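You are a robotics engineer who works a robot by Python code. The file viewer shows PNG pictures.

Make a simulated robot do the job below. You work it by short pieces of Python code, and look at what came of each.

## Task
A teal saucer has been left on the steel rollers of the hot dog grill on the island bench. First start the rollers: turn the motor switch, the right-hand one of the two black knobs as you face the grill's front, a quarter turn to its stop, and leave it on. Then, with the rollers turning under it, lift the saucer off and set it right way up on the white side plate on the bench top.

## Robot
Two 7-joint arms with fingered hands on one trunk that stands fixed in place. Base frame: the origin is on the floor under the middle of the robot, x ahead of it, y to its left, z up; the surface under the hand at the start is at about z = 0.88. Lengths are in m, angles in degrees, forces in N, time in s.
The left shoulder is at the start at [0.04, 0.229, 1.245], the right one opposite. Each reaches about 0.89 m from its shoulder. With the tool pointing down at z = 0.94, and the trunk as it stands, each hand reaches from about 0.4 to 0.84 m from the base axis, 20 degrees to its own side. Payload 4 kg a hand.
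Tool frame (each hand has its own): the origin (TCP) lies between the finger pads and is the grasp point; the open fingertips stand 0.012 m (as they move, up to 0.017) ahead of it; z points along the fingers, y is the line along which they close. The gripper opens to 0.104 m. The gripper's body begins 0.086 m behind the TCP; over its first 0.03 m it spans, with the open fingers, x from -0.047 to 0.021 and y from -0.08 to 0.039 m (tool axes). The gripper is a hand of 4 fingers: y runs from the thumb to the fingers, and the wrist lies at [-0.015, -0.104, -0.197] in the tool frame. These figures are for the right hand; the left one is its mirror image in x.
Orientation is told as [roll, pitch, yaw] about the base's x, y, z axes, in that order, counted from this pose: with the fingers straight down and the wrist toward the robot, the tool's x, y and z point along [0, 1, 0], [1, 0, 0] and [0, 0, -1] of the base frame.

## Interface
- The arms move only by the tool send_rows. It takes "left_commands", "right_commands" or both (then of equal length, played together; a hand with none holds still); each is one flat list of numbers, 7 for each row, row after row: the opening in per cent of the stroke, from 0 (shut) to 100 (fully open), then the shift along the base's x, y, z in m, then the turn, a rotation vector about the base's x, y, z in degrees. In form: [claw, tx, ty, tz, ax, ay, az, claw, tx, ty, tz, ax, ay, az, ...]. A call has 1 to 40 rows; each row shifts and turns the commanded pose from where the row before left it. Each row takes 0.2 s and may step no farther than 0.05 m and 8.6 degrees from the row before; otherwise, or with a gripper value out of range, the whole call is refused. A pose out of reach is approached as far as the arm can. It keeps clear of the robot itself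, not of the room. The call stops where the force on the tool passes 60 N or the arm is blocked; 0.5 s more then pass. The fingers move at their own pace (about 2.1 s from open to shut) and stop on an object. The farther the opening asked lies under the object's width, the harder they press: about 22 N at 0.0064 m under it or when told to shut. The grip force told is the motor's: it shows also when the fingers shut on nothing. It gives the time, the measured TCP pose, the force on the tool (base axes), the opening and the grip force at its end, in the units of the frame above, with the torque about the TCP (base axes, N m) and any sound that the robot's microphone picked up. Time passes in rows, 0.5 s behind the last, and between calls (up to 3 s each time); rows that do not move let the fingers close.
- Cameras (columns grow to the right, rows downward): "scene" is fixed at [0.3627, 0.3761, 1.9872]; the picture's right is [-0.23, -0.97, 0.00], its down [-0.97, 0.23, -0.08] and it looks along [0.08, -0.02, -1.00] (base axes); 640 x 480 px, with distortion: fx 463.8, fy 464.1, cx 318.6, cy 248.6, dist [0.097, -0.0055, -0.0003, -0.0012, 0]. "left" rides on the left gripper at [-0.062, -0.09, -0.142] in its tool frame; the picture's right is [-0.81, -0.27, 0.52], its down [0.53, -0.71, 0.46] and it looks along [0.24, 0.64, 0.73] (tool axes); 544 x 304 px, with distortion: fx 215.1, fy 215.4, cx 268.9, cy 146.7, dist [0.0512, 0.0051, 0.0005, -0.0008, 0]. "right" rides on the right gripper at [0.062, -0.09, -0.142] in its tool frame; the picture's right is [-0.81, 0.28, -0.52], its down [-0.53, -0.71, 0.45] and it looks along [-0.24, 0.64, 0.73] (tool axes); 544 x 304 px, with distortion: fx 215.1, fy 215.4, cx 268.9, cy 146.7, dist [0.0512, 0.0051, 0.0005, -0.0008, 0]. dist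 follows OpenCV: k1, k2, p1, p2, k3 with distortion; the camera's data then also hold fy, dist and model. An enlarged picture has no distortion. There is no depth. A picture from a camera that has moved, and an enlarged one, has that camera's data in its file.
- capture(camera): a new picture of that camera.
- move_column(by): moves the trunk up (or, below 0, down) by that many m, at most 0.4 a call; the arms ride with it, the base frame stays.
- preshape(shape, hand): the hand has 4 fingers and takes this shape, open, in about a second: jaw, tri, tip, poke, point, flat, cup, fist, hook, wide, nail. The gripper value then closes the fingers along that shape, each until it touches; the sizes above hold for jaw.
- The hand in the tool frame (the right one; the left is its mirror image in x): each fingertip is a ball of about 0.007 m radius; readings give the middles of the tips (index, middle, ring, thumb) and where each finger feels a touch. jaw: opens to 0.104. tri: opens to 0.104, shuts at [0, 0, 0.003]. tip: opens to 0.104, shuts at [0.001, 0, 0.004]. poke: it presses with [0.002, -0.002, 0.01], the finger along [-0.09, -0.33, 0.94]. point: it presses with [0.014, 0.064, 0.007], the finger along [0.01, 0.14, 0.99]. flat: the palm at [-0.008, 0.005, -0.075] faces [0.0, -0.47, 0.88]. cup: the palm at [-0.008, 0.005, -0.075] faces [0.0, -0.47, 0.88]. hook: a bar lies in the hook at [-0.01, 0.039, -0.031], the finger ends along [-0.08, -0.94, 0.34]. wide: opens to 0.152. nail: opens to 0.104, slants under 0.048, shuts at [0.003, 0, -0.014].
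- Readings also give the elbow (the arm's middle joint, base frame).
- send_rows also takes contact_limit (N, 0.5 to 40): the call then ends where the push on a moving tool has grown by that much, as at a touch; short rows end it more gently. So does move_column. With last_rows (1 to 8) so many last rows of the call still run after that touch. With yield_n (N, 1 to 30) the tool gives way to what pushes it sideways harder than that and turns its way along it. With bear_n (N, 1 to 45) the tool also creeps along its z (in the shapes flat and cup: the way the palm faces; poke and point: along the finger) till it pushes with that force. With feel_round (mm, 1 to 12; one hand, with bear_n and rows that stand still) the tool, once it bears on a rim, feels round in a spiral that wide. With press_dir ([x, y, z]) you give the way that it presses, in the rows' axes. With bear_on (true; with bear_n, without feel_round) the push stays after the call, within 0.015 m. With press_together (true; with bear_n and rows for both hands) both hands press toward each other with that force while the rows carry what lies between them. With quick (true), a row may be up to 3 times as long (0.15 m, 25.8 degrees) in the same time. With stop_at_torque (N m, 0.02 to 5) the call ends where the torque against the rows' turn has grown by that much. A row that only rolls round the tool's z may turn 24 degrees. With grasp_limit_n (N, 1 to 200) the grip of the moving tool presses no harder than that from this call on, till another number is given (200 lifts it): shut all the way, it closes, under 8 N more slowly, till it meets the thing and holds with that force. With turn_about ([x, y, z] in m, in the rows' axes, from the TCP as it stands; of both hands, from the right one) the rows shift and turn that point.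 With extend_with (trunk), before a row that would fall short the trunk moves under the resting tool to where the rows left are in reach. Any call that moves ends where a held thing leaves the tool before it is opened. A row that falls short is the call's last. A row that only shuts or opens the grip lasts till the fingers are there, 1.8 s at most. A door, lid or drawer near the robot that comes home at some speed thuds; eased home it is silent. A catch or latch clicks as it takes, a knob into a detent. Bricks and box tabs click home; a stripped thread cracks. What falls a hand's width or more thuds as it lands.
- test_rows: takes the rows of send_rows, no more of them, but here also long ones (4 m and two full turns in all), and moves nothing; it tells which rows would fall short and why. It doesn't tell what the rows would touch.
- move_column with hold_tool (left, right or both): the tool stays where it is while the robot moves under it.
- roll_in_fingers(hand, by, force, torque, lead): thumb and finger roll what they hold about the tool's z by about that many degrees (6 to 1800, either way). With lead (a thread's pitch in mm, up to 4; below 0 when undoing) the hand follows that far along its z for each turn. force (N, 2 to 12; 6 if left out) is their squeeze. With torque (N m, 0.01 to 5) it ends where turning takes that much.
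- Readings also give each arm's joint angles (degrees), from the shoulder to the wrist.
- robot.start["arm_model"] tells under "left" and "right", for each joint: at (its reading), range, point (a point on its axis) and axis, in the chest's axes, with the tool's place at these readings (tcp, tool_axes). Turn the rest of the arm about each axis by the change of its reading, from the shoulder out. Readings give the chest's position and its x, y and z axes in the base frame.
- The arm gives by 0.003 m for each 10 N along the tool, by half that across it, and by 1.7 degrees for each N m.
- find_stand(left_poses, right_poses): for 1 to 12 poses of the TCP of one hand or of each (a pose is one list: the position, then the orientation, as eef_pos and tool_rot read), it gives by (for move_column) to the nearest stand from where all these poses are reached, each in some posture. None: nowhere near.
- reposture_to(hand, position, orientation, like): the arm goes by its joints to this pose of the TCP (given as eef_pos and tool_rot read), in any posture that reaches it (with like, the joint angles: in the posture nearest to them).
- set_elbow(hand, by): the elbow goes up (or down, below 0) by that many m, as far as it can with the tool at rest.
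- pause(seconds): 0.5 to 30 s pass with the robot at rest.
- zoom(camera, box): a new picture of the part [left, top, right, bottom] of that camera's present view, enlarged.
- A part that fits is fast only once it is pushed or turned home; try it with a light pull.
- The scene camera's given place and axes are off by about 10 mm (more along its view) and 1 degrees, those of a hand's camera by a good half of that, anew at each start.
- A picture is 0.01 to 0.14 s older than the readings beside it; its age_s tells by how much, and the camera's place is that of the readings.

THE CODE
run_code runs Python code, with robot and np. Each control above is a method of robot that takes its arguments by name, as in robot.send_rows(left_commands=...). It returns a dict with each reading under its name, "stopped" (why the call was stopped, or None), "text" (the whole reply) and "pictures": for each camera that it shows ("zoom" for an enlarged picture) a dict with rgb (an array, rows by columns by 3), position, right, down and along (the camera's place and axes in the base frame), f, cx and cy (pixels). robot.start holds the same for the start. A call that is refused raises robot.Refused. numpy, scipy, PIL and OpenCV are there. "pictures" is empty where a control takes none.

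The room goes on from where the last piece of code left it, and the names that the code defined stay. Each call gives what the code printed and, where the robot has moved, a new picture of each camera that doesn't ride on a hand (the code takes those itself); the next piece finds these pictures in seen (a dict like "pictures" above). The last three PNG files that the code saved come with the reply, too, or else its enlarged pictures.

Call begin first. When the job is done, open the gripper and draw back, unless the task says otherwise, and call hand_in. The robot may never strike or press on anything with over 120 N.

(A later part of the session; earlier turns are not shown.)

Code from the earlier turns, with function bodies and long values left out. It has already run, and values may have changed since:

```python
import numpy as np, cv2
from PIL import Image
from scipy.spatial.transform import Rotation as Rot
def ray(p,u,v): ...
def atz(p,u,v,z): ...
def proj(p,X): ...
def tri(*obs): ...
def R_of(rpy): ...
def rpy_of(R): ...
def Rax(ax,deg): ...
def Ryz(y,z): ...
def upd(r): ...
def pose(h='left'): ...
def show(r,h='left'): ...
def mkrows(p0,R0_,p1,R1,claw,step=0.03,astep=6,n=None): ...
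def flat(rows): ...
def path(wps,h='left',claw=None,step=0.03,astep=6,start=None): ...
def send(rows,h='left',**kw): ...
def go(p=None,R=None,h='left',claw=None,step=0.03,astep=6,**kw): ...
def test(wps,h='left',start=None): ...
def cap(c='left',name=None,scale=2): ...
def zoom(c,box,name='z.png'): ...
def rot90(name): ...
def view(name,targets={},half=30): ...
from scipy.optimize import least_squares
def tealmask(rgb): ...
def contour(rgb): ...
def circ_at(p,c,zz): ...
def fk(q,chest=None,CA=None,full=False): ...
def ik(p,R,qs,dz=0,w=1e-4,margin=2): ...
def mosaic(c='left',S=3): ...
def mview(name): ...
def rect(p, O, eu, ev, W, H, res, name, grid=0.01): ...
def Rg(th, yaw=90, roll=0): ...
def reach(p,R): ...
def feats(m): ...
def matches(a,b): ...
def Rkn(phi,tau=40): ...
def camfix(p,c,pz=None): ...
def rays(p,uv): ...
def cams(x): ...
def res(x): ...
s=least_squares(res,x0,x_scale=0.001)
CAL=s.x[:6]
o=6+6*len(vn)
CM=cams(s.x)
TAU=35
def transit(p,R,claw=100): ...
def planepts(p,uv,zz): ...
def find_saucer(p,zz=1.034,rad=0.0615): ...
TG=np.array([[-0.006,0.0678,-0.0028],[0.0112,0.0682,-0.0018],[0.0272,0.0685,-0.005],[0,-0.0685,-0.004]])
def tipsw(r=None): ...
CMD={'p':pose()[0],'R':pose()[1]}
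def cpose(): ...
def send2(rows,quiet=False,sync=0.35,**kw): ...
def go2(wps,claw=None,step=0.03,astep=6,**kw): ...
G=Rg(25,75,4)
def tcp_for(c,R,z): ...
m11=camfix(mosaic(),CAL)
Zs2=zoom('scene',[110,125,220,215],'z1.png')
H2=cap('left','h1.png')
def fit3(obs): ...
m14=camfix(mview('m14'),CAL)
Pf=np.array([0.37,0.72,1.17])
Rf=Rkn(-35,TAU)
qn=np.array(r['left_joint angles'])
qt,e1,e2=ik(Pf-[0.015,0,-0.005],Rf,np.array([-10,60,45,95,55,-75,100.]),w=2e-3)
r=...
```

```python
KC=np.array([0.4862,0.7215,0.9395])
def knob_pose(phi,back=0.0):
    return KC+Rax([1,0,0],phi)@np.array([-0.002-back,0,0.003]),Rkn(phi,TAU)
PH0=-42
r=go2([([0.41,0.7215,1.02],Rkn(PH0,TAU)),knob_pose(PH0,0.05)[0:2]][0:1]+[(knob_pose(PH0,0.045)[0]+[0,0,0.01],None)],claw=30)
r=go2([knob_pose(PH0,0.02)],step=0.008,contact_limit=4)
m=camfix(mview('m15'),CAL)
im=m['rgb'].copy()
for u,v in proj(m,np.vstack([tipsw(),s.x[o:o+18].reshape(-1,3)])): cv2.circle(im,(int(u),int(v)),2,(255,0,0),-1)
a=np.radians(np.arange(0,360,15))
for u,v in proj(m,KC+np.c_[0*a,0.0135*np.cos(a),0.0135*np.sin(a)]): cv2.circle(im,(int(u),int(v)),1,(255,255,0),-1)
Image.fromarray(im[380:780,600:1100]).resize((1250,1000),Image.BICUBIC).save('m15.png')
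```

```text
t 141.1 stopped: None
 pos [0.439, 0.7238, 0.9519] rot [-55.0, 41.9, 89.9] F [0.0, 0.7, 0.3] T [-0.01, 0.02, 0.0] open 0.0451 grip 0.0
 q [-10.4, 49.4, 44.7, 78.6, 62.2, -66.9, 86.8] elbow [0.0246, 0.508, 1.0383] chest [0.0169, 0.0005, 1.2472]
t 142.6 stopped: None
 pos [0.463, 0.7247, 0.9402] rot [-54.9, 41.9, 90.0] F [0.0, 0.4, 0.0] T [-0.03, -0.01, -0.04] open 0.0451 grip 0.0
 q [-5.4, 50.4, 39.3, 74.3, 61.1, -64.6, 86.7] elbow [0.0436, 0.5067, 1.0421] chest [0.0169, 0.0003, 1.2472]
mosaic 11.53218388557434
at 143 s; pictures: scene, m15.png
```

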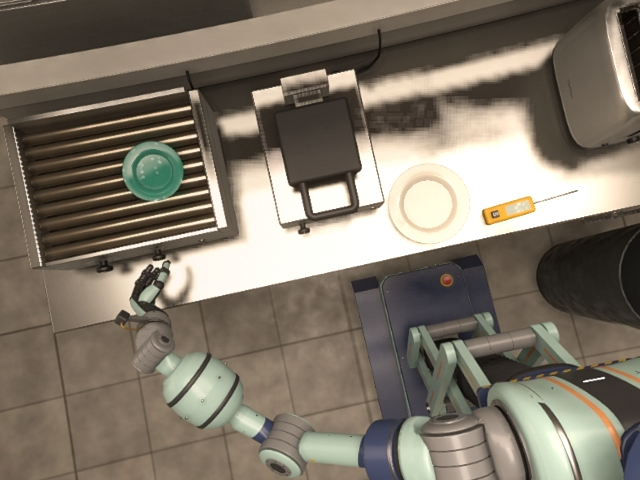

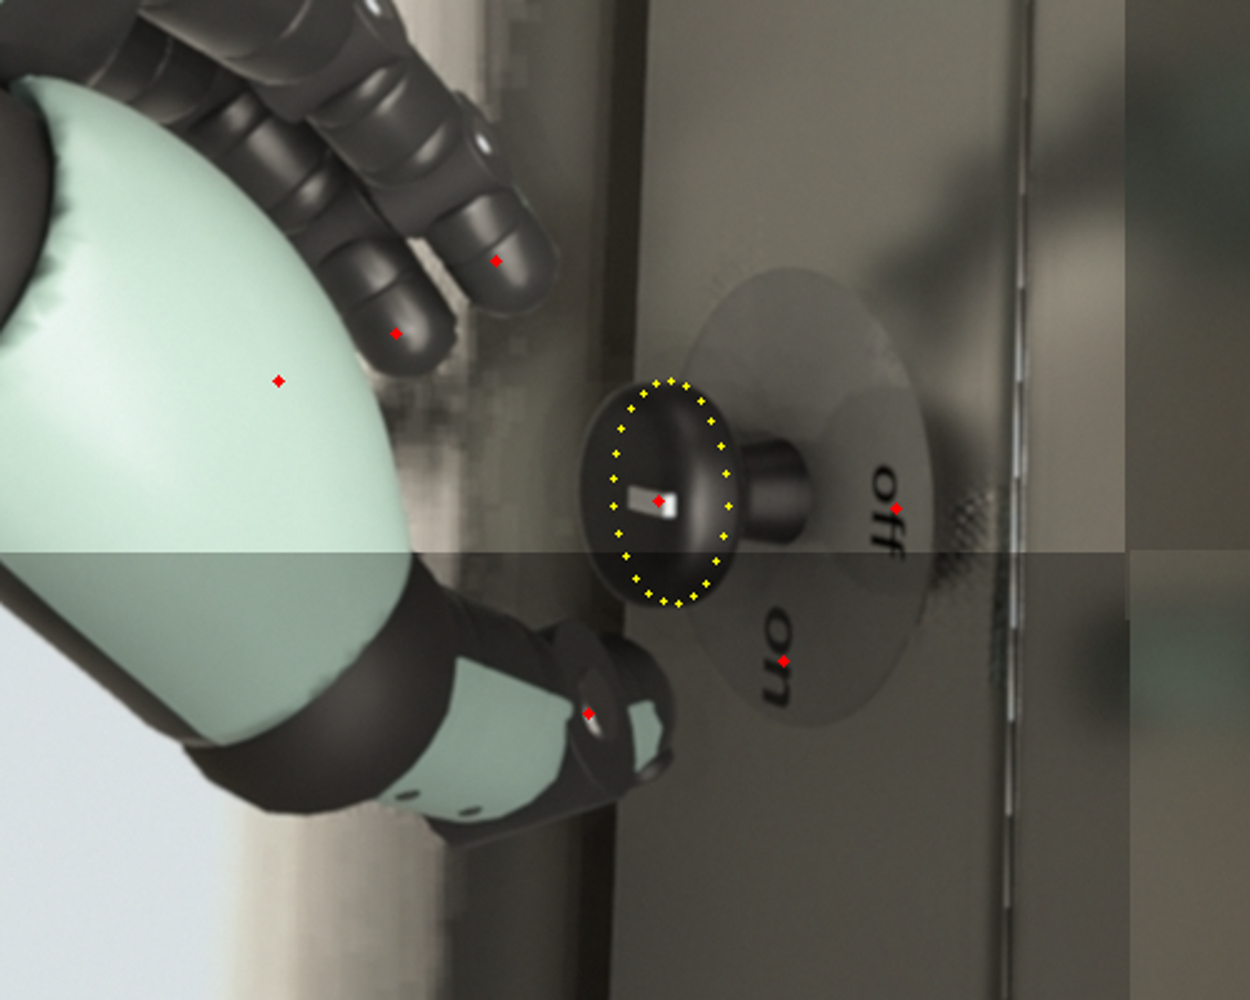

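```python
KC=np.array([0.4852,0.7215,0.9395])
r=go2([knob_pose(PH0)],step=0.005,contact_limit=4)
if not r['stopped']:
    r=send2([[12,0,0,0,0,0,0]]*5,grasp_limit_n=12,sync=0)
    print(r['left_fingertips']);print((tipsw()-KC)@Rax([1,0,0],PH0))
zoom('left',[200,130,370,250],'z1.png');
```

```text
t 143.9 stopped: None
 pos [0.4825, 0.7242, 0.9432] rot [-54.9, 41.9, 90.0] F [0.6, -0.1, -0.2] T [0.02, 0.03, -0.03] open 0.0451 grip 0.1
 q [-1.1, 51.4, 35.2, 71.6, 60.3, -63.8, 87.2] elbow [0.0594, 0.5091, 1.0446] chest [0.017, 0.0003, 1.2472]
t 146.3 stopped: None
 pos [0.484, 0.7245, 0.9427] rot [-55.0, 42.3, 90.0] F [0.0, -0.1, 2.4] T [-0.01, -0.03, -0.04] open 0.0215 grip 11.3
 q [-0.8, 51.6, 35.2, 71.2, 60.8, -64.2, 87.0] elbow [0.0616, 0.5109, 1.0437] chest [0.0169, -0.0, 1.2472]
  left_touch [[-0.004, 0.0122, 0.0026], [0.0089, 0.0125, 0.0034], None, [0.0008, -0.013, 0.0052]]
[[-0.0068, 0.0154, 0.0021], [0.0113, 0.017, 0.0033], [0.0278, 0.0139, -0.0008], [-0.0005, -0.0173, 0.0022]]
[[ 0.0044  0.0155  0.0087]
 [-0.005   0.017  -0.0069]
 [-0.0178  0.0139 -0.018 ]
 [ 0.0009 -0.0172  0.0036]]
at 146 s; pictures: scene, z1.png
```

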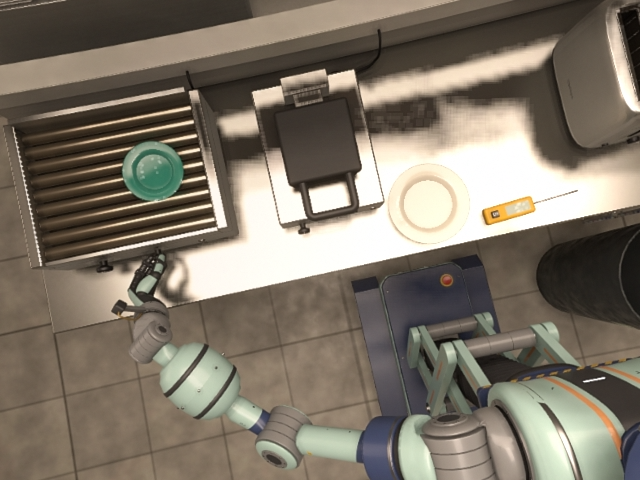

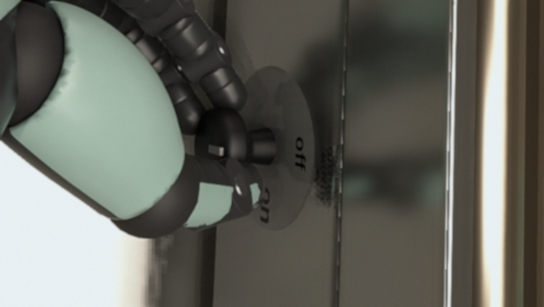

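```python
X0=np.array([0.655,0.6683]);SC0=find_saucer(Zs2)[0];LOG=[];PICS={}
KS={'phi':PH0}
def turn_rows(steps):
    p,R=cpose();rows=[]
    for d in steps:
        p1=KC+Rax([1,0,0],d)@(p-KC);rows.append([12,*(p1-p),d,0,0]);p=p1
    return rows
def phi_now():
    y=pose()[1][:,1];return np.degrees(np.arctan2(y[2],y[1]))
def log(tag,r):
    LOG.append((tag,r));print(tag,'t',r['t'],r['left_eef_pos'],r['left_tool_rot'],'F',r['left_wrist_force'],'T',r['left_ft_torque'],'open',r['left_opening'],'grip',r['left_grip_force'],'touch',r.get('left_touch'),'|',r['stopped'],[l for l in r['text'].split('\n') if 'short' in l or 'sound' in l or 'heard' in l])
Ph=np.array([0.585,0.668,1.09])
def look(tag):
    rr=robot.capture(camera='left');p=rr['pictures']['left'];p['pose']=pose();PICS[tag]=p
    c,q,rad=find_saucer(camfix(p,CAL));print(tag,'saucer',c,q,rad,rr.get('taken'));return c,q
def grasp_rows(c,v):
    xp=float(np.clip(c[0]+v*1.9,0.545,0.728));vv=v if 0.545<xp<0.728 else 0.0
    R=G if xp<0.695 else Rg(30,75,5)
    zz=1.028 if xp<0.695 else 1.0285
    P=tcp_for([xp,c[1]],R,zz);p,R0_=cpose()
    A=P+[-vv*0.4,0,0.034]
    rows=mkrows(p,R0_,A,R,100,0.045,6,n=max(3,int(np.ceil(np.linalg.norm(A-p)/0.045))))
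    rows+=[[100,vv*0.2,0,-0.022,0,0,0],[100,vv*0.2,0,-0.012,0,0,0],[100,vv*0.2,0,0,0,0,0]]
    rows+=[[72,vv*0.2,0,0,0,0,0]]*3+[[72,0,0,0,0,0,0]]
    return rows,P
def held(r):
    t=r.get('left_touch');return t is not None and t[3] is not None and any(x is not None for x in t[:3]) and r['left_opening']>0.111 and r['left_grip_force']>4
def run_all():
    done=phi_now()-PH0;rem=82-done;n=int(np.ceil(rem/8.3))
    r=send2(turn_rows([rem/n]*n+[4,4,4,3,3]),quiet=True,sync=0,stop_at_torque=0.2);log('turn',r);print('turned',phi_now()-PH0)
    if phi_now()-PH0<80:
        rem=98-(phi_now()-PH0);n=int(np.ceil(rem/6))
        r=send2(turn_rows([rem/n]*n),quiet=True,sync=0,stop_at_torque=0.35);log('turn2',r);print('turned',phi_now()-PH0)
    t_on=r['t']-1.7
    PICS['knob']=robot.zoom(camera='left',box=[200,130,370,250])['pictures']['zoom']
    p,R=cpose();ph=phi_now()
    rows=[[26,0,0,0,0,0,0]]+path([(np.array([0.452,0.72,0.958]),Rkn(ph-8,TAU)),(np.array([0.452,0.70,1.085]),Rkn(max(ph-30,15),45)),(Ph,G)],'left',100,0.049,8.5,start=(p,R))
    r=send2(rows,quiet=True);log('transit',r)
    if r['stopped'] or np.linalg.norm(pose()[0]-Ph)>0.01: return 'transit failed'
    for k in range(3):
        c,q=look('hover%d'%k)
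        if k==0:
            v=(c[0]-X0[0])/(r['t']+0.3-t_on);print('v',v)
            if abs(v)<0.0008: return 'saucer at rest'
        if q<0.3: return 'not found'
        rows,P=grasp_rows(c,v);print('aim',P)
        r=send2(rows,quiet=True,grasp_limit_n=12);log('grasp',r)
        if held(r):
            r=send2([[72,0,0,0.004,0,0,0]]*2+[[72,0,0,0.007,0,0,0]]*2,quiet=True);log('lift',r);return 'lifted'
        if v>-0.002: return 'no hold'
        p,R=cpose()
        r=send2([[100,0,0,0,0,0,0]]+path([(p+[0,0,0.045],None),(np.array([p[0]-0.06,p[1],1.09]),G)],'left',100,0.045,8,start=(p,R)),quiet=True);log('back',r)
    return 'gave up'
r=send2(turn_rows([3]*6),quiet=True,sync=0,stop_at_torque=0.25);log('pre',r);print(phi_now()-PH0)
r=upd(robot.pause(seconds=1.0));log('pause',r)
rr=robot.zoom(camera='scene',box=[100,115,230,225]);c=find_saucer(rr['pictures']['zoom'])[0];print('saucer shift',c-[0.6690,0.6548],rr.get('taken'),SC0)
if np.linalg.norm(c-SC0)>0.005: print(run_all())
else: zoom('left',[200,130,370,250],'z1.png')
```

```text
pre t 148.0 [0.4821, 0.7215, 0.9438] [-54.9, 24.3, 89.7] F [-1.4, -0.8, 1.2] T [-0.06, -0.06, -0.07] open 0.0207 grip 9.1 touch [[-0.0031, 0.0118, 0.0032], [0.0091, 0.0134, 0.0039], None, [0.0008, -0.0127, 0.0052]] | None []
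17.699705429390654
pause t 149.0 [0.4823, 0.7213, 0.9438] [-54.9, 24.3, 89.7] F [-0.5, -1.1, 1.7] T [-0.03, -0.04, -0.03] open 0.0214 grip 11.7 touch [[-0.0036, 0.0119, 0.0035], [0.0085, 0.0131, 0.0027], None, [0.0014, -0.0139, 0.0047]] | None []
saucer shift [ 0.0016 -0.0005] None [0.6706 0.6544]
at 149 s; pictures: scene, z1.png
```

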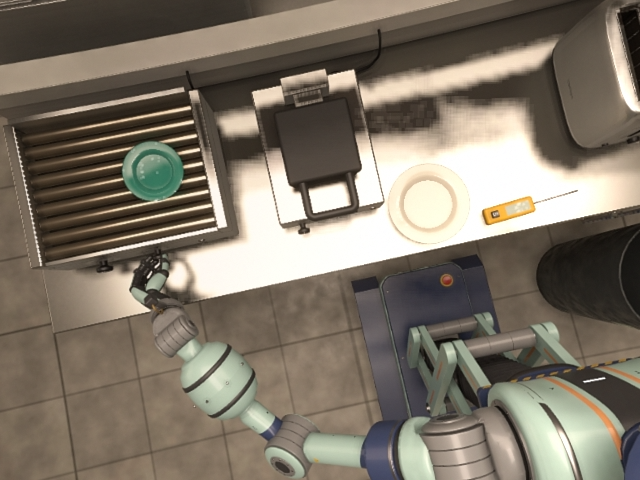

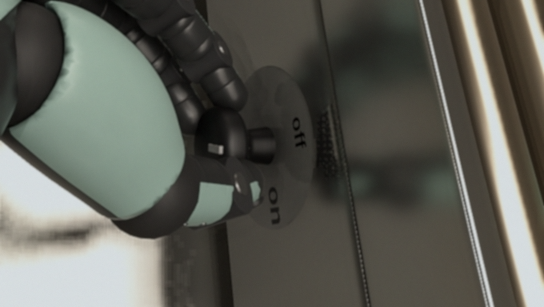

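```python
sv=cpose()
done=phi_now()-PH0;rem=82-done;n=int(np.ceil(rem/8.3))
def adv(rows):
    p,R=cpose()
    for w in rows: p=p+np.array(w[1:4]);R=Rot.from_rotvec(np.radians(w[4:7])).as_matrix()@R
    CMD['p'],CMD['R']=p,R
for xs,v in ((0.60,-0.01),(0.675,0.004),(0.72,0.012)):
    CMD['p'],CMD['R']=sv[0].copy(),sv[1].copy()
    a=turn_rows([rem/n]*n+[4,4,4,3,3]);adv(a);ph=58
    b=[[26,0,0,0,0,0,0]]+path([(np.array([0.452,0.72,0.958]),Rkn(ph-8,TAU)),(np.array([0.452,0.70,1.085]),Rkn(max(ph-30,15),45)),(Ph,G)],'left',100,0.049,8.5,start=cpose());adv(b)
    c,P=grasp_rows([xs,0.668],v)
    rows=a+b+c;A=np.array(rows)
    print(len(a),len(b),len(c),P,np.linalg.norm(A[:,1:4],axis=1).max(),np.linalg.norm(A[:,4:],axis=1).max())
    print(robot.test_rows(left_commands=flat(rows))['text'])
CMD['p'],CMD['R']=sv
print(np.array(b))
```

```text
13 9 10 [0.588  0.6663 1.028 ] 0.04285505285909184 8.335367915568245
every row is in reach
left fingertips at the last pose, as now bent (base frame): [[0.592, 0.679, 1.029], [0.577, 0.685, 1.021], [0.56, 0.686, 1.017], [0.577, 0.649, 1.025]]
13 9 10 [0.6896 0.6663 1.028 ] 0.04285505285909184 8.335367915568245
every row is in reach
left fingertips at the last pose, as now bent (base frame): [[0.704, 0.679, 1.029], [0.69, 0.685, 1.021], [0.673, 0.686, 1.017], [0.689, 0.649, 1.025]]
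13 9 11 [0.735  0.6663 1.0285] 0.04285505285909184 8.335367915568245
every row is in reach
left fingertips at the last pose, as now bent (base frame): [[0.747, 0.679, 1.03], [0.733, 0.685, 1.021], [0.717, 0.686, 1.016], [0.732, 0.649, 1.025]]
[[ 26.       0.       0.       0.       0.       0.       0.    ]
 [100.      -0.031    0.0016   0.0168  -8.3353  -0.0205  -0.0284]
 [100.       0.      -0.0067   0.0423  -7.3146   2.6064   2.1107]
 [100.       0.      -0.0067   0.0423  -7.3146   2.6064   2.1107]
 [100.       0.      -0.0067   0.0423  -7.3146   2.6064   2.1107]
 [100.       0.0332  -0.008    0.0013  -5.2594   5.5788  -2.2719]
 [100.       0.0332  -0.008    0.0013  -5.2594   5.5788  -2.2719]
 [100.       0.0332  -0.008    0.0013  -5.2594   5.5788  -2.2719]
 [100.       0.0332  -0.008    0.0013  -5.2594   5.5788  -2.2719]]
at 149 s; pictures: scene
```

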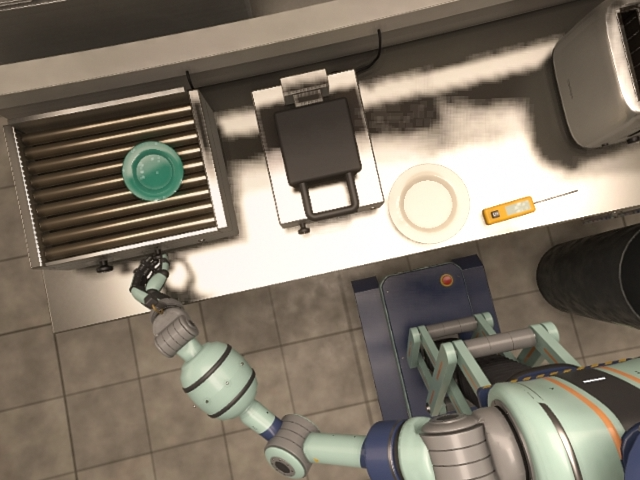

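```python
def run_all():
    done=phi_now()-PH0;rem=82-done;n=int(np.ceil(rem/8.3))
    r=send2(turn_rows([rem/n]*n+[4,4,4,3,3]),quiet=True,sync=0,stop_at_torque=0.2);log('turn',r);print('turned',phi_now()-PH0)
    if phi_now()-PH0<86:
        rem=99-(phi_now()-PH0);n=int(np.ceil(rem/5))
        r=send2(turn_rows([rem/n]*n),quiet=True,sync=0,stop_at_torque=0.25);log('turn2',r);print('turned',phi_now()-PH0)
    t_on=r['t']-1.7
    PICS['knob']=robot.zoom(camera='left',box=[200,130,370,250])['pictures']['zoom']
    p,R=cpose();ph=phi_now()
    rows=[[26,0,0,0,0,0,0]]+path([(p+[-0.03,0,0],None),(np.array([0.450,0.70,1.087]),Rkn(max(ph-30,15),45)),(Ph,G)],'left',100,0.049,8.5,start=(p,R))
    r=send2(rows,quiet=True);log('transit',r)
    if r['stopped'] or np.linalg.norm(pose()[0]-Ph)>0.012: return 'transit failed'
    for k in range(3):
        c,q=look('hover%d'%k)
        if k==0:
            v=(c[0]-X0[0])/(r['t']+0.3-t_on);print('v',v)
            if abs(v)<0.0008: return 'saucer at rest'
        if q<0.3: return 'not found'
        rows,P=grasp_rows(c,v);print('aim',P)
        r=send2(rows,quiet=True,grasp_limit_n=12);log('grasp',r)
        if held(r):
            r=send2([[72,0,0,0.004,0,0,0]]*2+[[72,0,0,0.007,0,0,0]]*2,quiet=True);log('lift',r);return 'lifted'
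        if v>-0.002: return 'no hold'
        p,R=cpose()
        r=send2([[100,0,0,0,0,0,0]]+path([(p+[0,0,0.045],None),(np.array([p[0]-0.06,p[1],1.09]),G)],'left',100,0.045,8,start=(p,R)),quiet=True);log('back',r)
    return 'gave up'
print(run_all())
cap('left','now.png')
Image.fromarray(PICS['knob']['rgb']).save('knob.png')
if 'hover0' in PICS: Image.fromarray(PICS['hover0']['rgb']).save('hov.png')
```

```text
turn t 152.1 [0.4827, 0.7145, 0.9398] [-54.9, -58.1, 89.3] F [-2.3, -6.7, 1.3] T [-0.05, 0.05, -0.06] open 0.0219 grip 11.6 touch [[-0.0042, 0.0132, 0.0027], [0.0087, 0.0116, 0.0039], None, [-0.0024, -0.0119, 0.0035]] | None ['heard: click']
turned 100.10191837993438
transit t 158.6 [0.5888, 0.669, 1.0892] [-25.2, -3.8, 75.1] F [0.1, 0.3, -1.0] T [0.0, -0.02, -0.03] open 0.1519 grip 0.0 touch None | None []
hover0 saucer [0.6112 0.6665] 0.3344947735191638 0.06148237942529753 
v -0.005157966923742629
aim [0.6083 0.6649 1.028 ]
grasp t 162.6 [0.6041, 0.6647, 1.0297] [-25.1, -4.2, 75.1] F [-0.4, 0.4, 2.9] T [0.21, -0.02, -0.01] open 0.114 grip 12.0 touch [[-0.0045, 0.0581, 0.0009], [0.0099, 0.0612, -0.0026], [0.0285, 0.0638, -0.003], [-0.0007, -0.0601, -0.0103]] | None []
lift t 164.9 [0.6037, 0.6624, 1.0491] [-25.0, -3.8, 75.1] F [-0.4, -0.4, -1.5] T [-0.01, 0.02, 0.01] open 0.1088 grip 7.4 touch [[-0.0032, 0.0579, 0.0067], [0.0101, 0.0632, -0.0009], [0.0263, 0.0574, -0.0206], [-0.0009, -0.0577, -0.0087]] | None []
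lifted
at 166 s; pictures: scene, now.png, knob.png, hov.png
```

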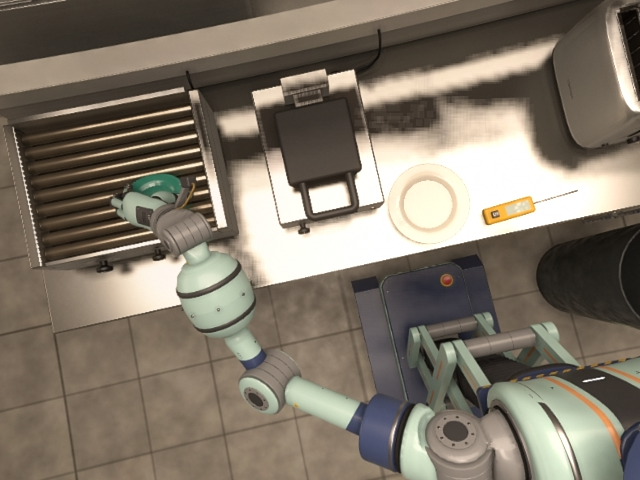

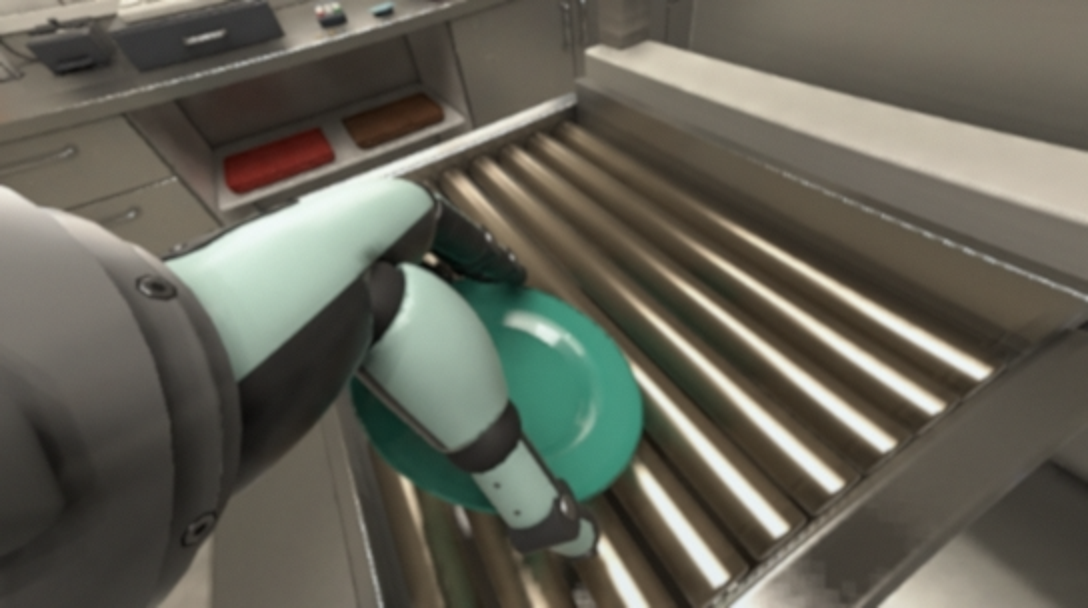

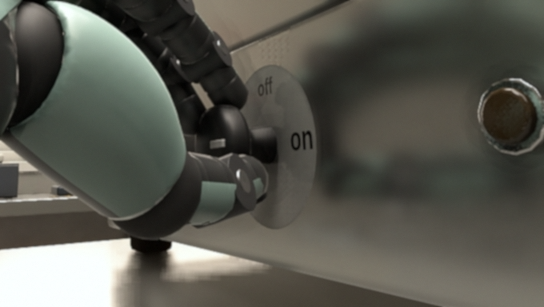

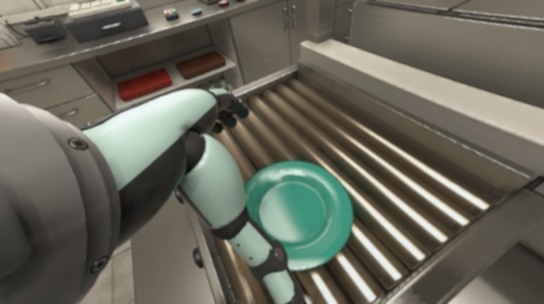

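```python
r=upd(robot.pause(seconds=0.6));log('hold',r);print(r['left_fingertips'])
def saucer_pose(name='sp.png',box=[160,120,350,280]):
    p=robot.zoom(camera='left',box=box)['pictures']['zoom'];p['pose']=pose();p=camfix(p,CAL)
    c=contour(p['rgb']);c=c[::max(1,len(c)//250)];D=rays(p,c);o_=p['position']
    def dist(x):
        n=np.array([x[3],x[4],1.]);n/=np.linalg.norm(n);t=((x[:3]-o_)@n)/(D@n);return np.linalg.norm(o_+D*t[:,None]-x[:3],axis=1)-0.0615
    best=None;P,R=pose()
    for nx in(-0.3,0,0.3):
        for ny in(-0.2,0.2):
            f=lambda x:np.r_[np.where(dist(x)<0,0.6,1.5)*dist(x),0.02*(x[:3]-P)]
            s_=least_squares(f,[*(P+R@[0.008,0,-0.005]),nx,ny],loss='cauchy',f_scale=0.0006,x_scale=[.01,.01,.01,.1,.1])
            if best is None or s_.cost<best.cost:best=s_
    x=best.x;n=np.array([x[3],x[4],1.]);n/=np.linalg.norm(n);e1=np.cross([0,1,0],n);e1/=np.linalg.norm(e1);e2=np.cross(n,e1)
    im=p['rgb'].copy();a=np.radians(np.arange(0,360,6))
    for rad,dz,col in((0.0615,0,(255,255,0)),(0.0365,-0.0115,(255,0,0))):
        for u,v in proj(p,x[:3]+dz*n+rad*(np.outer(np.cos(a),e1)+np.outer(np.sin(a),e2))): cv2.circle(im,(int(u),int(v)),1,col,-1)
    Image.fromarray(im).resize((im.shape[1]*2,im.shape[0]*2),Image.BICUBIC).save(name)
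    print('centre',x[:3],'normal',n,'tilt',np.degrees(np.arccos(n[2])),'in tool',R.T@(x[:3]-P),R.T@n,'inl',np.mean(np.abs(dist(x))<0.001));return x[:3],n
saucer_pose()
P,R=pose();print('touch world',[P+R@np.array(t) if t else None for t in r['left_touch']])
zoom('scene',[90,130,240,242],'z1.png');
```

```text
hold t 168.2 [0.6038, 0.6624, 1.0491] [-25.0, -3.8, 75.1] F [0.3, 0.1, -1.4] T [-0.03, 0.0, -0.02] open 0.1097 grip 2.5 touch [[-0.0021, 0.0579, 0.0066], [0.0097, 0.061, -0.0027], None, [-0.0007, -0.06, -0.0069]] | None []
[[-0.0072, 0.0568, 0.0029], [0.0119, 0.0641, 0.0029], [0.0265, 0.0644, -0.002], [-0.0004, -0.0661, -0.0024]]
centre [0.5964 0.602  1.1711] normal [0.0549 0.5796 0.8131] tilt 35.604644907966794 in tool [-0.0607 -0.0521 -0.1105] [-0.2398  0.6268 -0.7413] inl 1.0
touch world [array([0.6233, 0.7173, 1.0479]), array([0.6099, 0.7239, 1.0515]), None, array([0.5861, 0.6047, 1.0517])]
at 171 s; pictures: scene, sp.png, z1.png
```

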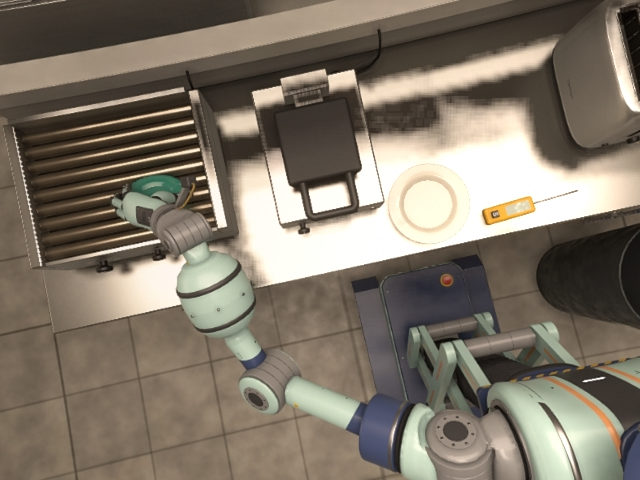

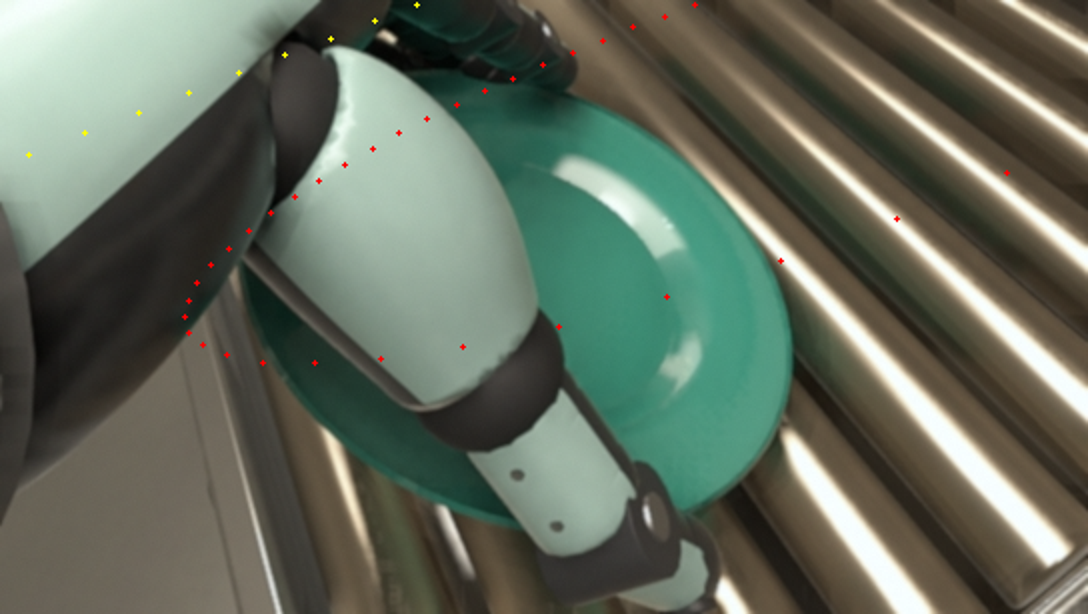

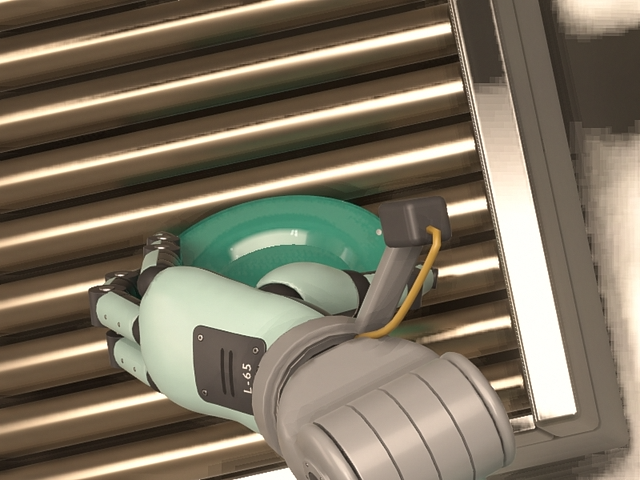

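```python
G2=Rg(5,50,0.5);V=-0.0052
def tcp2(c,R,z):
    o=TG@R.T;mid=(o[3]+0.35*o[0]+0.45*o[1]+0.2*o[2])/2
    return np.array([c[0]-mid[0],c[1]-mid[1],z])
print((TG@G2.T)[:,2])
def grasp2(c,tlead):
    xp=max(c[0]+V*tlead,0.55);P=tcp2([xp,c[1]],G2,1.0245);p,R=cpose()
    A=P+[-V*0.4,0,0.034]
    rows=mkrows(p,R,A,G2,100,n=max(3,int(np.ceil(np.linalg.norm(A-p)/0.04))))
    rows+=[[100,V*0.2,0,-0.02,0,0,0],[100,V*0.2,0,-0.01,0,0,0],[100,V*0.2,0,-0.004,0,0,0],[100,V*0.2,0,0,0,0,0]]
    rows+=[[70,V*0.2,0,0,0,0,0]]*3+[[70,0,0,0,0,0,0]]
    return rows,P
sv=cpose()
Pd=np.array([0.675,0.664,1.0295]);H2p=np.array([0.61,0.69,1.085])
a=path([([0.675,0.664,1.049],G)],'left',72,0.012,3,start=cpose())+[[72,0,0,-0.0195/4,0,0,0]]*4;adv(a)
b=[[100,V*0.2,0,0,0,0,0]]*3+[[100,V*0.2,0,0.02,0,0,0]];adv(b)
b2=path([(np.array([0.655,0.67,1.08]),Rg(20,69,3)),(H2p,G2)],'left',100,0.04,8,start=cpose());adv(b2)
c,P=grasp2([0.645,0.666],2.2)
CMD['p'],CMD['R']=sv
tr=robot.test_rows(left_commands=flat(a+b+b2+c));print(len(a+b+b2+c),tr['text'])
def regrasp():
    r=send2(a,quiet=True);log('down',r)
    c0=np.array(r['left_eef_pos'][:2])+[-0.006,0.002];t0=r['t']+1.2
    r=send2(b+b2,quiet=True);log('up',r)
    for k in range(2):
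        cp=c0+[V*(r['t']+0.5-t0),0]
        try: c,q=look('re%d'%k)
        except Exception as e: c,q=cp,0;print(e)
        print('predicted',cp)
        if q<0.25 and np.linalg.norm(c-cp)>0.012: c=cp
        rows,P=grasp2(c,2.3);print('aim',P)
        r=send2(rows,quiet=True,grasp_limit_n=12);log('grasp',r);print(r['left_fingertips'])
        if held(r):
            r=send2([[70,0,0,0.004,0,0,0]]*2+[[70,0,0,0.007,0,0,0]]*2,quiet=True);log('lift',r);print(r['left_fingertips']);return 'lifted'
        p,R=cpose();c0=p[:2].copy();t0=r['t']
        r=send2([[100,V*0.2,0,0,0,0,0]]*2+path([(p+[0,0,0.045],None),(np.array([p[0]-0.05,p[1]+0.025,1.085]),G2)],'left',100,0.045,8,start=(p,R)),quiet=True);log('back',r)
    return 'gave up'
if 'every row' in tr['text']:
    print(regrasp())
    Image.fromarray(PICS['re0']['rgb']).save('hov.png')
cap('left','now.png');
```

```text
[0.0039 0.0014 0.0032 0.0034]
29 every row is in reach
left fingertips at the last pose, as now bent (base frame): [[0.675, 0.706, 1.024], [0.663, 0.718, 1.022], [0.651, 0.728, 1.023], [0.592, 0.616, 1.023]]
down t 175.4 [0.6038, 0.6616, 1.0514] [-25.0, -3.7, 75.2] F [-0.1, 0.7, -1.2] T [-0.02, -0.01, -0.01] open 0.1096 grip 0.0 touch None | stopped in row 2 (left hand): the held thing left the tool; the commanded pose is now the measured one []
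up t 178.8 [0.5394, 0.6881, 1.1076] [-5.1, -0.5, 50.1] F [-0.3, 0.2, -0.7] T [0.02, 0.01, -0.02] open 0.1508 grip 0.1 touch None | None []
re0 saucer [0.5582 0.6641] 0.2443820224719101 0.06149304111445745 
predicted [0.5838 0.6636]
aim [0.5754 0.6609 1.0245]
grasp t 184.2 [0.5695, 0.6605, 1.0268] [-4.7, -1.1, 49.7] F [1.3, 1.0, 4.2] T [0.26, -0.14, -0.03] open 0.1064 grip 1.5 touch [None, [0.0144, 0.0596, 0.0108], [0.0284, 0.0552, -0.0101], [0.0021, -0.0574, -0.0066]] | None []
[[-0.0061, 0.0508, 0.0053], [0.0101, 0.0568, 0.0033], [0.0275, 0.0585, -0.0012], [-0.0015, -0.0639, -0.0013]]
back t 187.9 [0.5153, 0.6857, 1.0842] [-4.9, -0.4, 49.8] F [-0.5, 0.2, 0.0] T [-0.02, 0.03, 0.03] open 0.1518 grip 0.1 touch None | None []
re1 saucer [0.5407 0.6796] 0.44964028776978415 0.06081158095665026 
predicted [0.5481 0.6608]
aim [0.5536 0.6769 1.0245]
grasp t 192.3 [0.5515, 0.6788, 1.0253] [-5.1, -0.8, 49.7] F [4.3, 1.5, 5.5] T [0.02, -0.1, -0.06] open 0.1152 grip 11.6 touch [[-0.0058, 0.0537, -0.0059], [0.0105, 0.0565, -0.0062], [0.0282, 0.0551, -0.009], [-0.0007, -0.0642, -0.0087]] | None []
[[-0.0066, 0.0603, 0.0016], [0.0115, 0.0569, 0.0041], [0.0278, 0.0589, 0.0005], [-0.0022, -0.071, -0.0054]]
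lift t 194.2 [0.549, 0.6771, 1.0445] [-4.8, -0.3, 49.9] F [0.5, -0.4, -1.0] T [-0.02, -0.01, 0.0] open 0.1053 grip 0.0 touch None | stopped in row 4 (left hand): the held thing left the tool; the commanded pose is now the measured one []
[[-0.0068, 0.0582, 0.0026], [0.0112, 0.0602, 0.0032], [0.0276, 0.061, -0.0002], [-0.0001, -0.0612, 0.0011]]
lifted
at 195 s; pictures: scene, hov.png, now.png
```

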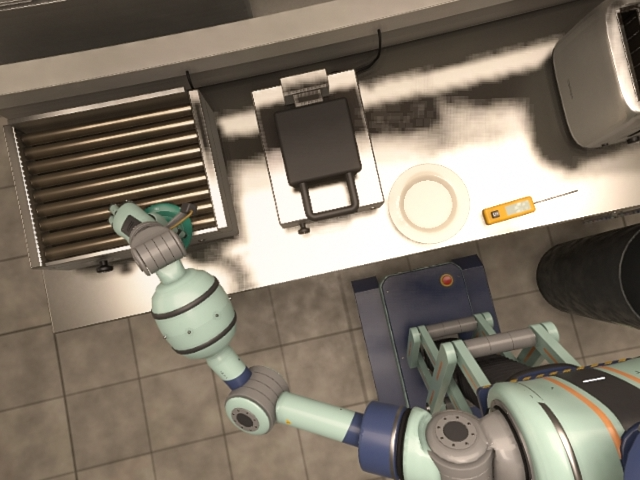

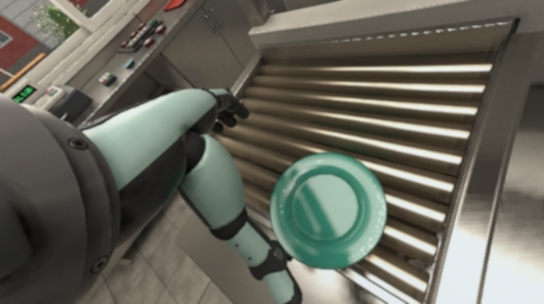

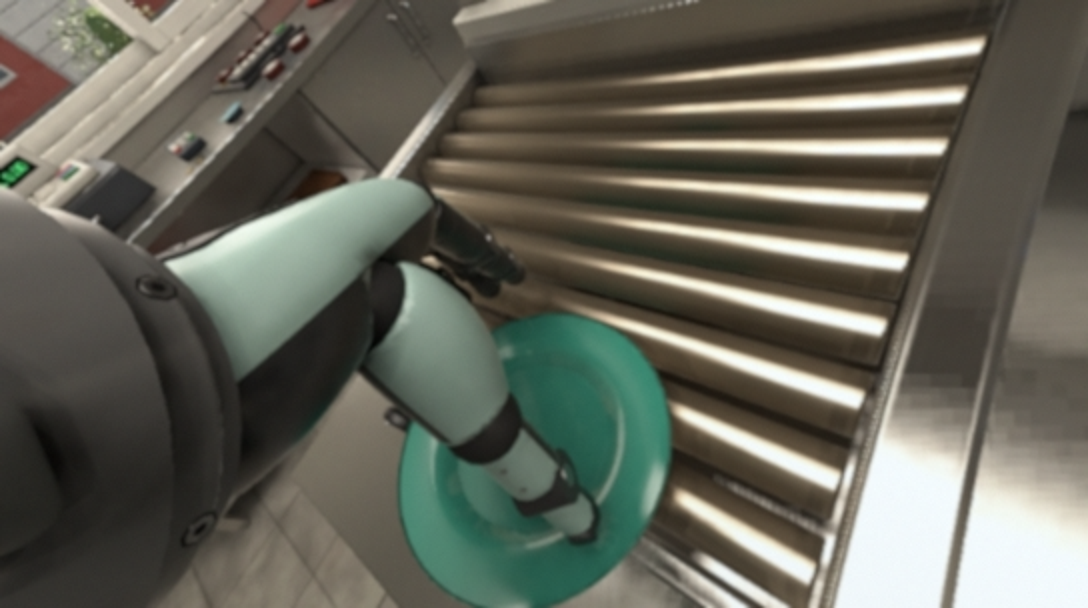

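```python
def handcam(rgb,pz):
    P0,R0_=H2['pose'];P,R=pz;q=dict(H2);q['rgb']=rgb;q['pose']=pz
    q['position']=P+R@(R0_.T@(H2['position']-P0))
    for k in('right','down','along'):q[k]=R@R0_.T@H2[k]
    return camfix(q,CAL)
now=handcam(np.array(Image.open('now.png').resize((544,304),Image.BICUBIC)),pose())
pts=np.array([(497,328),(550,313),(600,324),(645,362),(668,415),(668,470),(645,530),(600,578),(545,605),(470,603),(425,570),(402,520),(399,475),(410,425)])/2-0.25
for zz in (1.02,1.03,1.033,1.04): print(zz,circ_at(now,pts,zz))
def fitcirc(p,pts,x0):
    def f(x):
        n=np.array([x[3],x[4],1.]);n/=np.linalg.norm(n);out=[]
        for u,v in pts:
            o_,d=ray(p,u,v);t=((x[:3]-o_)@n)/(d@n);out.append(np.linalg.norm(o_+d*t-x[:3])-0.0615)
        return out
    s_=least_squares(f,x0,x_scale=[.01,.01,.01,.1,.1]);return s_.x,np.sqrt(np.mean(s_.fun**2))
print(fitcirc(now,pts,[0.52,0.66,1.033,0,0]))
sc=seen['scene'];print(sc['age_s'],find_saucer(sc),'offset',np.array([0.6516,0.6617])-[0.6671,0.6487])
Image.fromarray(sc['rgb'][180:290,110:240]).resize((1040,880),Image.BICUBIC).save('z1.png')
a=rect(now,[0.62,0.76,1.017],[0,-1,0],[-1,0,0],0.22,0.2,0.0004,None)
b=rect(camfix(PICS['re1'],CAL),[0.62,0.76,1.017],[0,-1,0],[-1,0,0],0.22,0.2,0.0004,None)
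Image.fromarray(np.hstack([a,b])).save('r1.png')
c=rect(m14,[0.62,0.86,1.017],[0,-1,0],[-1,0,0],0.3,0.14,0.0003,'r2.png')
```

```text
1.02 (array([0.5216, 0.6823, 0.0672]), np.float64(0.0021170203203776782))
1.03 (array([0.5218, 0.6757, 0.0634]), np.float64(0.001997794759279701))
1.033 (array([0.5218, 0.6738, 0.0623]), np.float64(0.0019620206503642994))
1.04 (array([0.5219, 0.6691, 0.0596]), np.float64(0.00187853769183643))
(array([ 0.5248,  0.6729,  1.0325,  0.1284, -0.035 ]), np.float64(0.00037575827863089376))
0.017 (array([0.545, 0.665]), np.float64(0.4915254237288136), np.float64(0.0614991432960476)) offset [-0.0155  0.013 ]
at 195 s; pictures: z1.png, r1.png, r2.png
```

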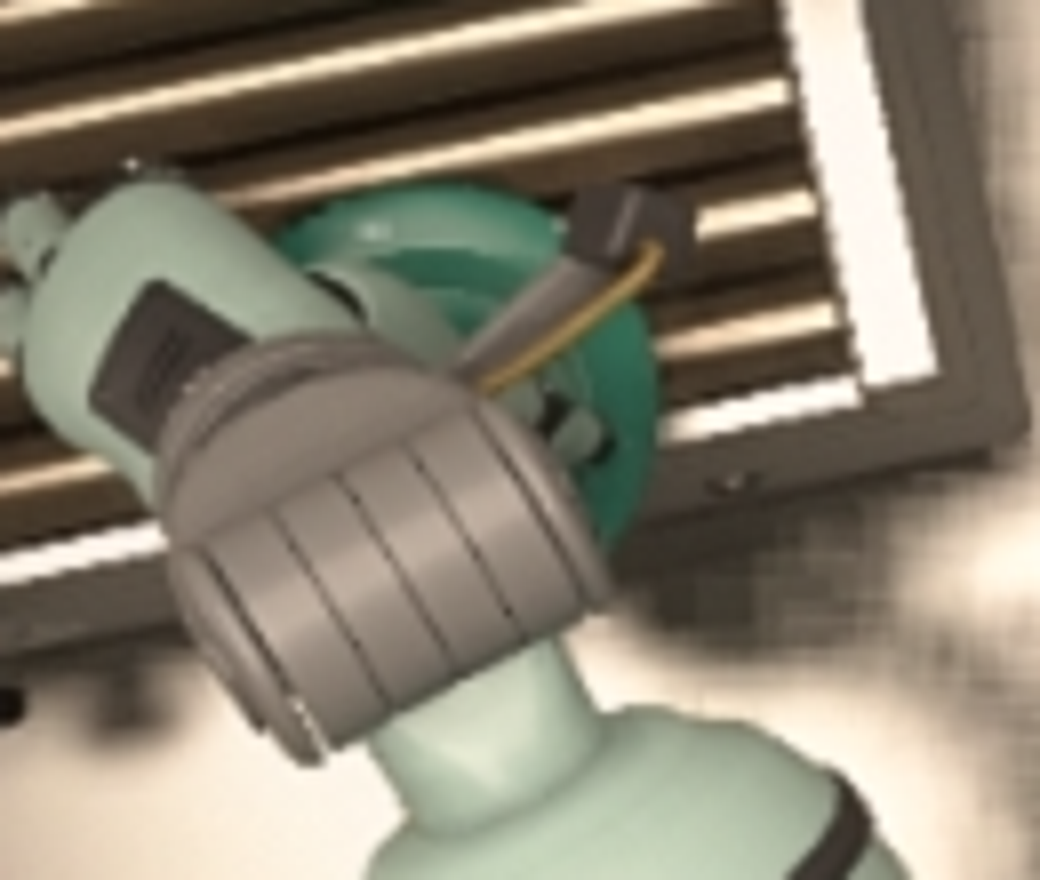

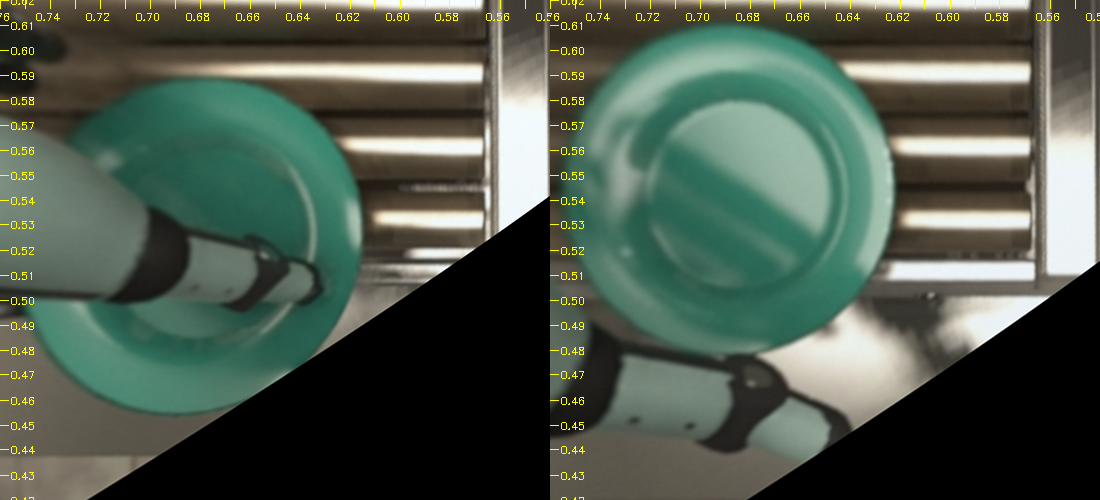

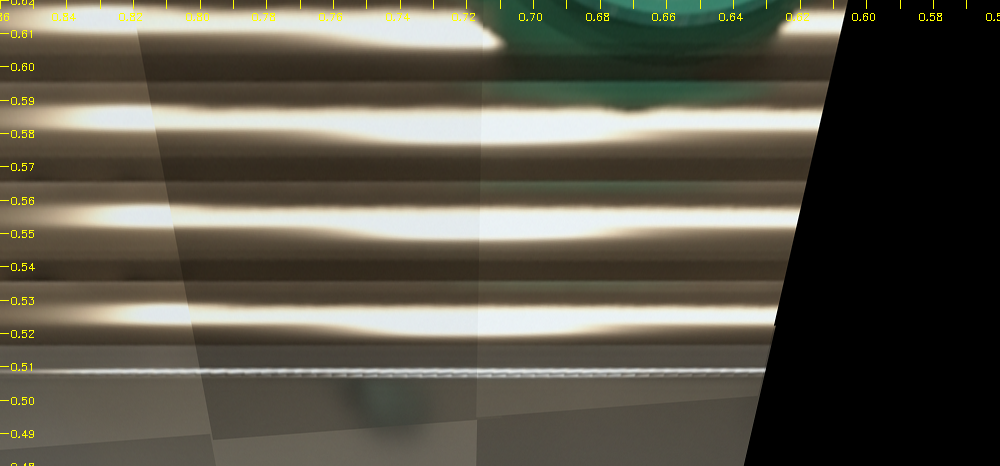

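```python
def toolplane(p,name):
    P,R=p['pose'];res_=0.0002
    uu,vv=np.meshgrid(np.arange(500),np.arange(550))
    Xt=np.stack([0*uu-0.001,-0.11+uu*res_,-0.09+vv*res_],-1)
    m=proj(p,Xt.reshape(-1,3)@R.T+P).reshape(550,500,2).astype(np.float32)
    im=cv2.remap(p['rgb'],m[...,0],m[...,1],cv2.INTER_CUBIC).copy()
    for k in range(11):
        cv2.line(im,(k*50,0),(k*50,8),(255,255,0),1);cv2.putText(im,'%.2f'%(-0.11+k*0.01),(k*50-15,20),0,0.33,(255,255,0))
        cv2.line(im,(0,k*50),(8,k*50),(255,255,0),1);cv2.putText(im,'%.2f'%(-0.09+k*0.01),(10,k*50+4),0,0.33,(255,255,0))
    return im
Image.fromarray(np.hstack([toolplane(m11,''),toolplane(CM['m5'],''),toolplane(now,'')])).save('r1.png')
for tag,r in LOG:
    if r.get('left_touch'): print(tag,r['t'],r['left_grip_force'],'tips',r['left_fingertips'],'touch',r['left_touch'])
```

```text
pre 148.0 9.1 tips [[-0.0059, 0.0158, 0.0042], [0.0107, 0.0174, 0.0039], [0.0278, 0.0139, -0.0008], [-0.0005, -0.0173, 0.0022]] touch [[-0.0031, 0.0118, 0.0032], [0.0091, 0.0134, 0.0039], None, [0.0008, -0.0127, 0.0052]]
pause 149.0 11.7 tips [[-0.0072, 0.0156, 0.0026], [0.0107, 0.0174, 0.0039], [0.0278, 0.0139, -0.0008], [0.0002, -0.0172, 0.0017]] touch [[-0.0036, 0.0119, 0.0035], [0.0085, 0.0131, 0.0027], None, [0.0014, -0.0139, 0.0047]]
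turn 152.1 11.6 tips [[-0.0059, 0.0175, 0.0036], [0.0112, 0.0173, 0.0029], [0.0278, 0.0139, -0.0008], [-0.0019, -0.0163, 0.0016]] touch [[-0.0042, 0.0132, 0.0027], [0.0087, 0.0116, 0.0039], None, [-0.0024, -0.0119, 0.0035]]
grasp 162.6 12.0 tips [[-0.0074, 0.0624, 0.0008], [0.0121, 0.0632, 0.0026], [0.0281, 0.0636, -0.0011], [-0.0021, -0.0661, -0.0018]] touch [[-0.0045, 0.0581, 0.0009], [0.0099, 0.0612, -0.0026], [0.0285, 0.0638, -0.003], [-0.0007, -0.0601, -0.0103]]
lift 164.9 7.4 tips [[-0.0053, 0.0559, 0.0031], [0.0126, 0.0657, 0.0018], [0.0281, 0.0636, -0.0011], [-0.0019, -0.0639, -0.0008]] touch [[-0.0032, 0.0579, 0.0067], [0.0101, 0.0632, -0.0009], [0.0263, 0.0574, -0.0206], [-0.0009, -0.0577, -0.0087]]
hold 168.2 2.5 tips [[-0.0072, 0.0568, 0.0029], [0.0119, 0.0641, 0.0029], [0.0265, 0.0644, -0.002], [-0.0004, -0.0661, -0.0024]] touch [[-0.0021, 0.0579, 0.0066], [0.0097, 0.061, -0.0027], None, [-0.0007, -0.06, -0.0069]]
grasp 184.2 1.5 tips [[-0.0061, 0.0508, 0.0053], [0.0101, 0.0568, 0.0033], [0.0275, 0.0585, -0.0012], [-0.0015, -0.0639, -0.0013]] touch [None, [0.0144, 0.0596, 0.0108], [0.0284, 0.0552, -0.0101], [0.0021, -0.0574, -0.0066]]
grasp 192.3 11.6 tips [[-0.0066, 0.0603, 0.0016], [0.0115, 0.0569, 0.0041], [0.0278, 0.0589, 0.0005], [-0.0022, -0.071, -0.0054]] touch [[-0.0058, 0.0537, -0.0059], [0.0105, 0.0565, -0.0062], [0.0282, 0.0551, -0.009], [-0.0007, -0.0642, -0.0087]]
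at 195 s; pictures: r1.png
```

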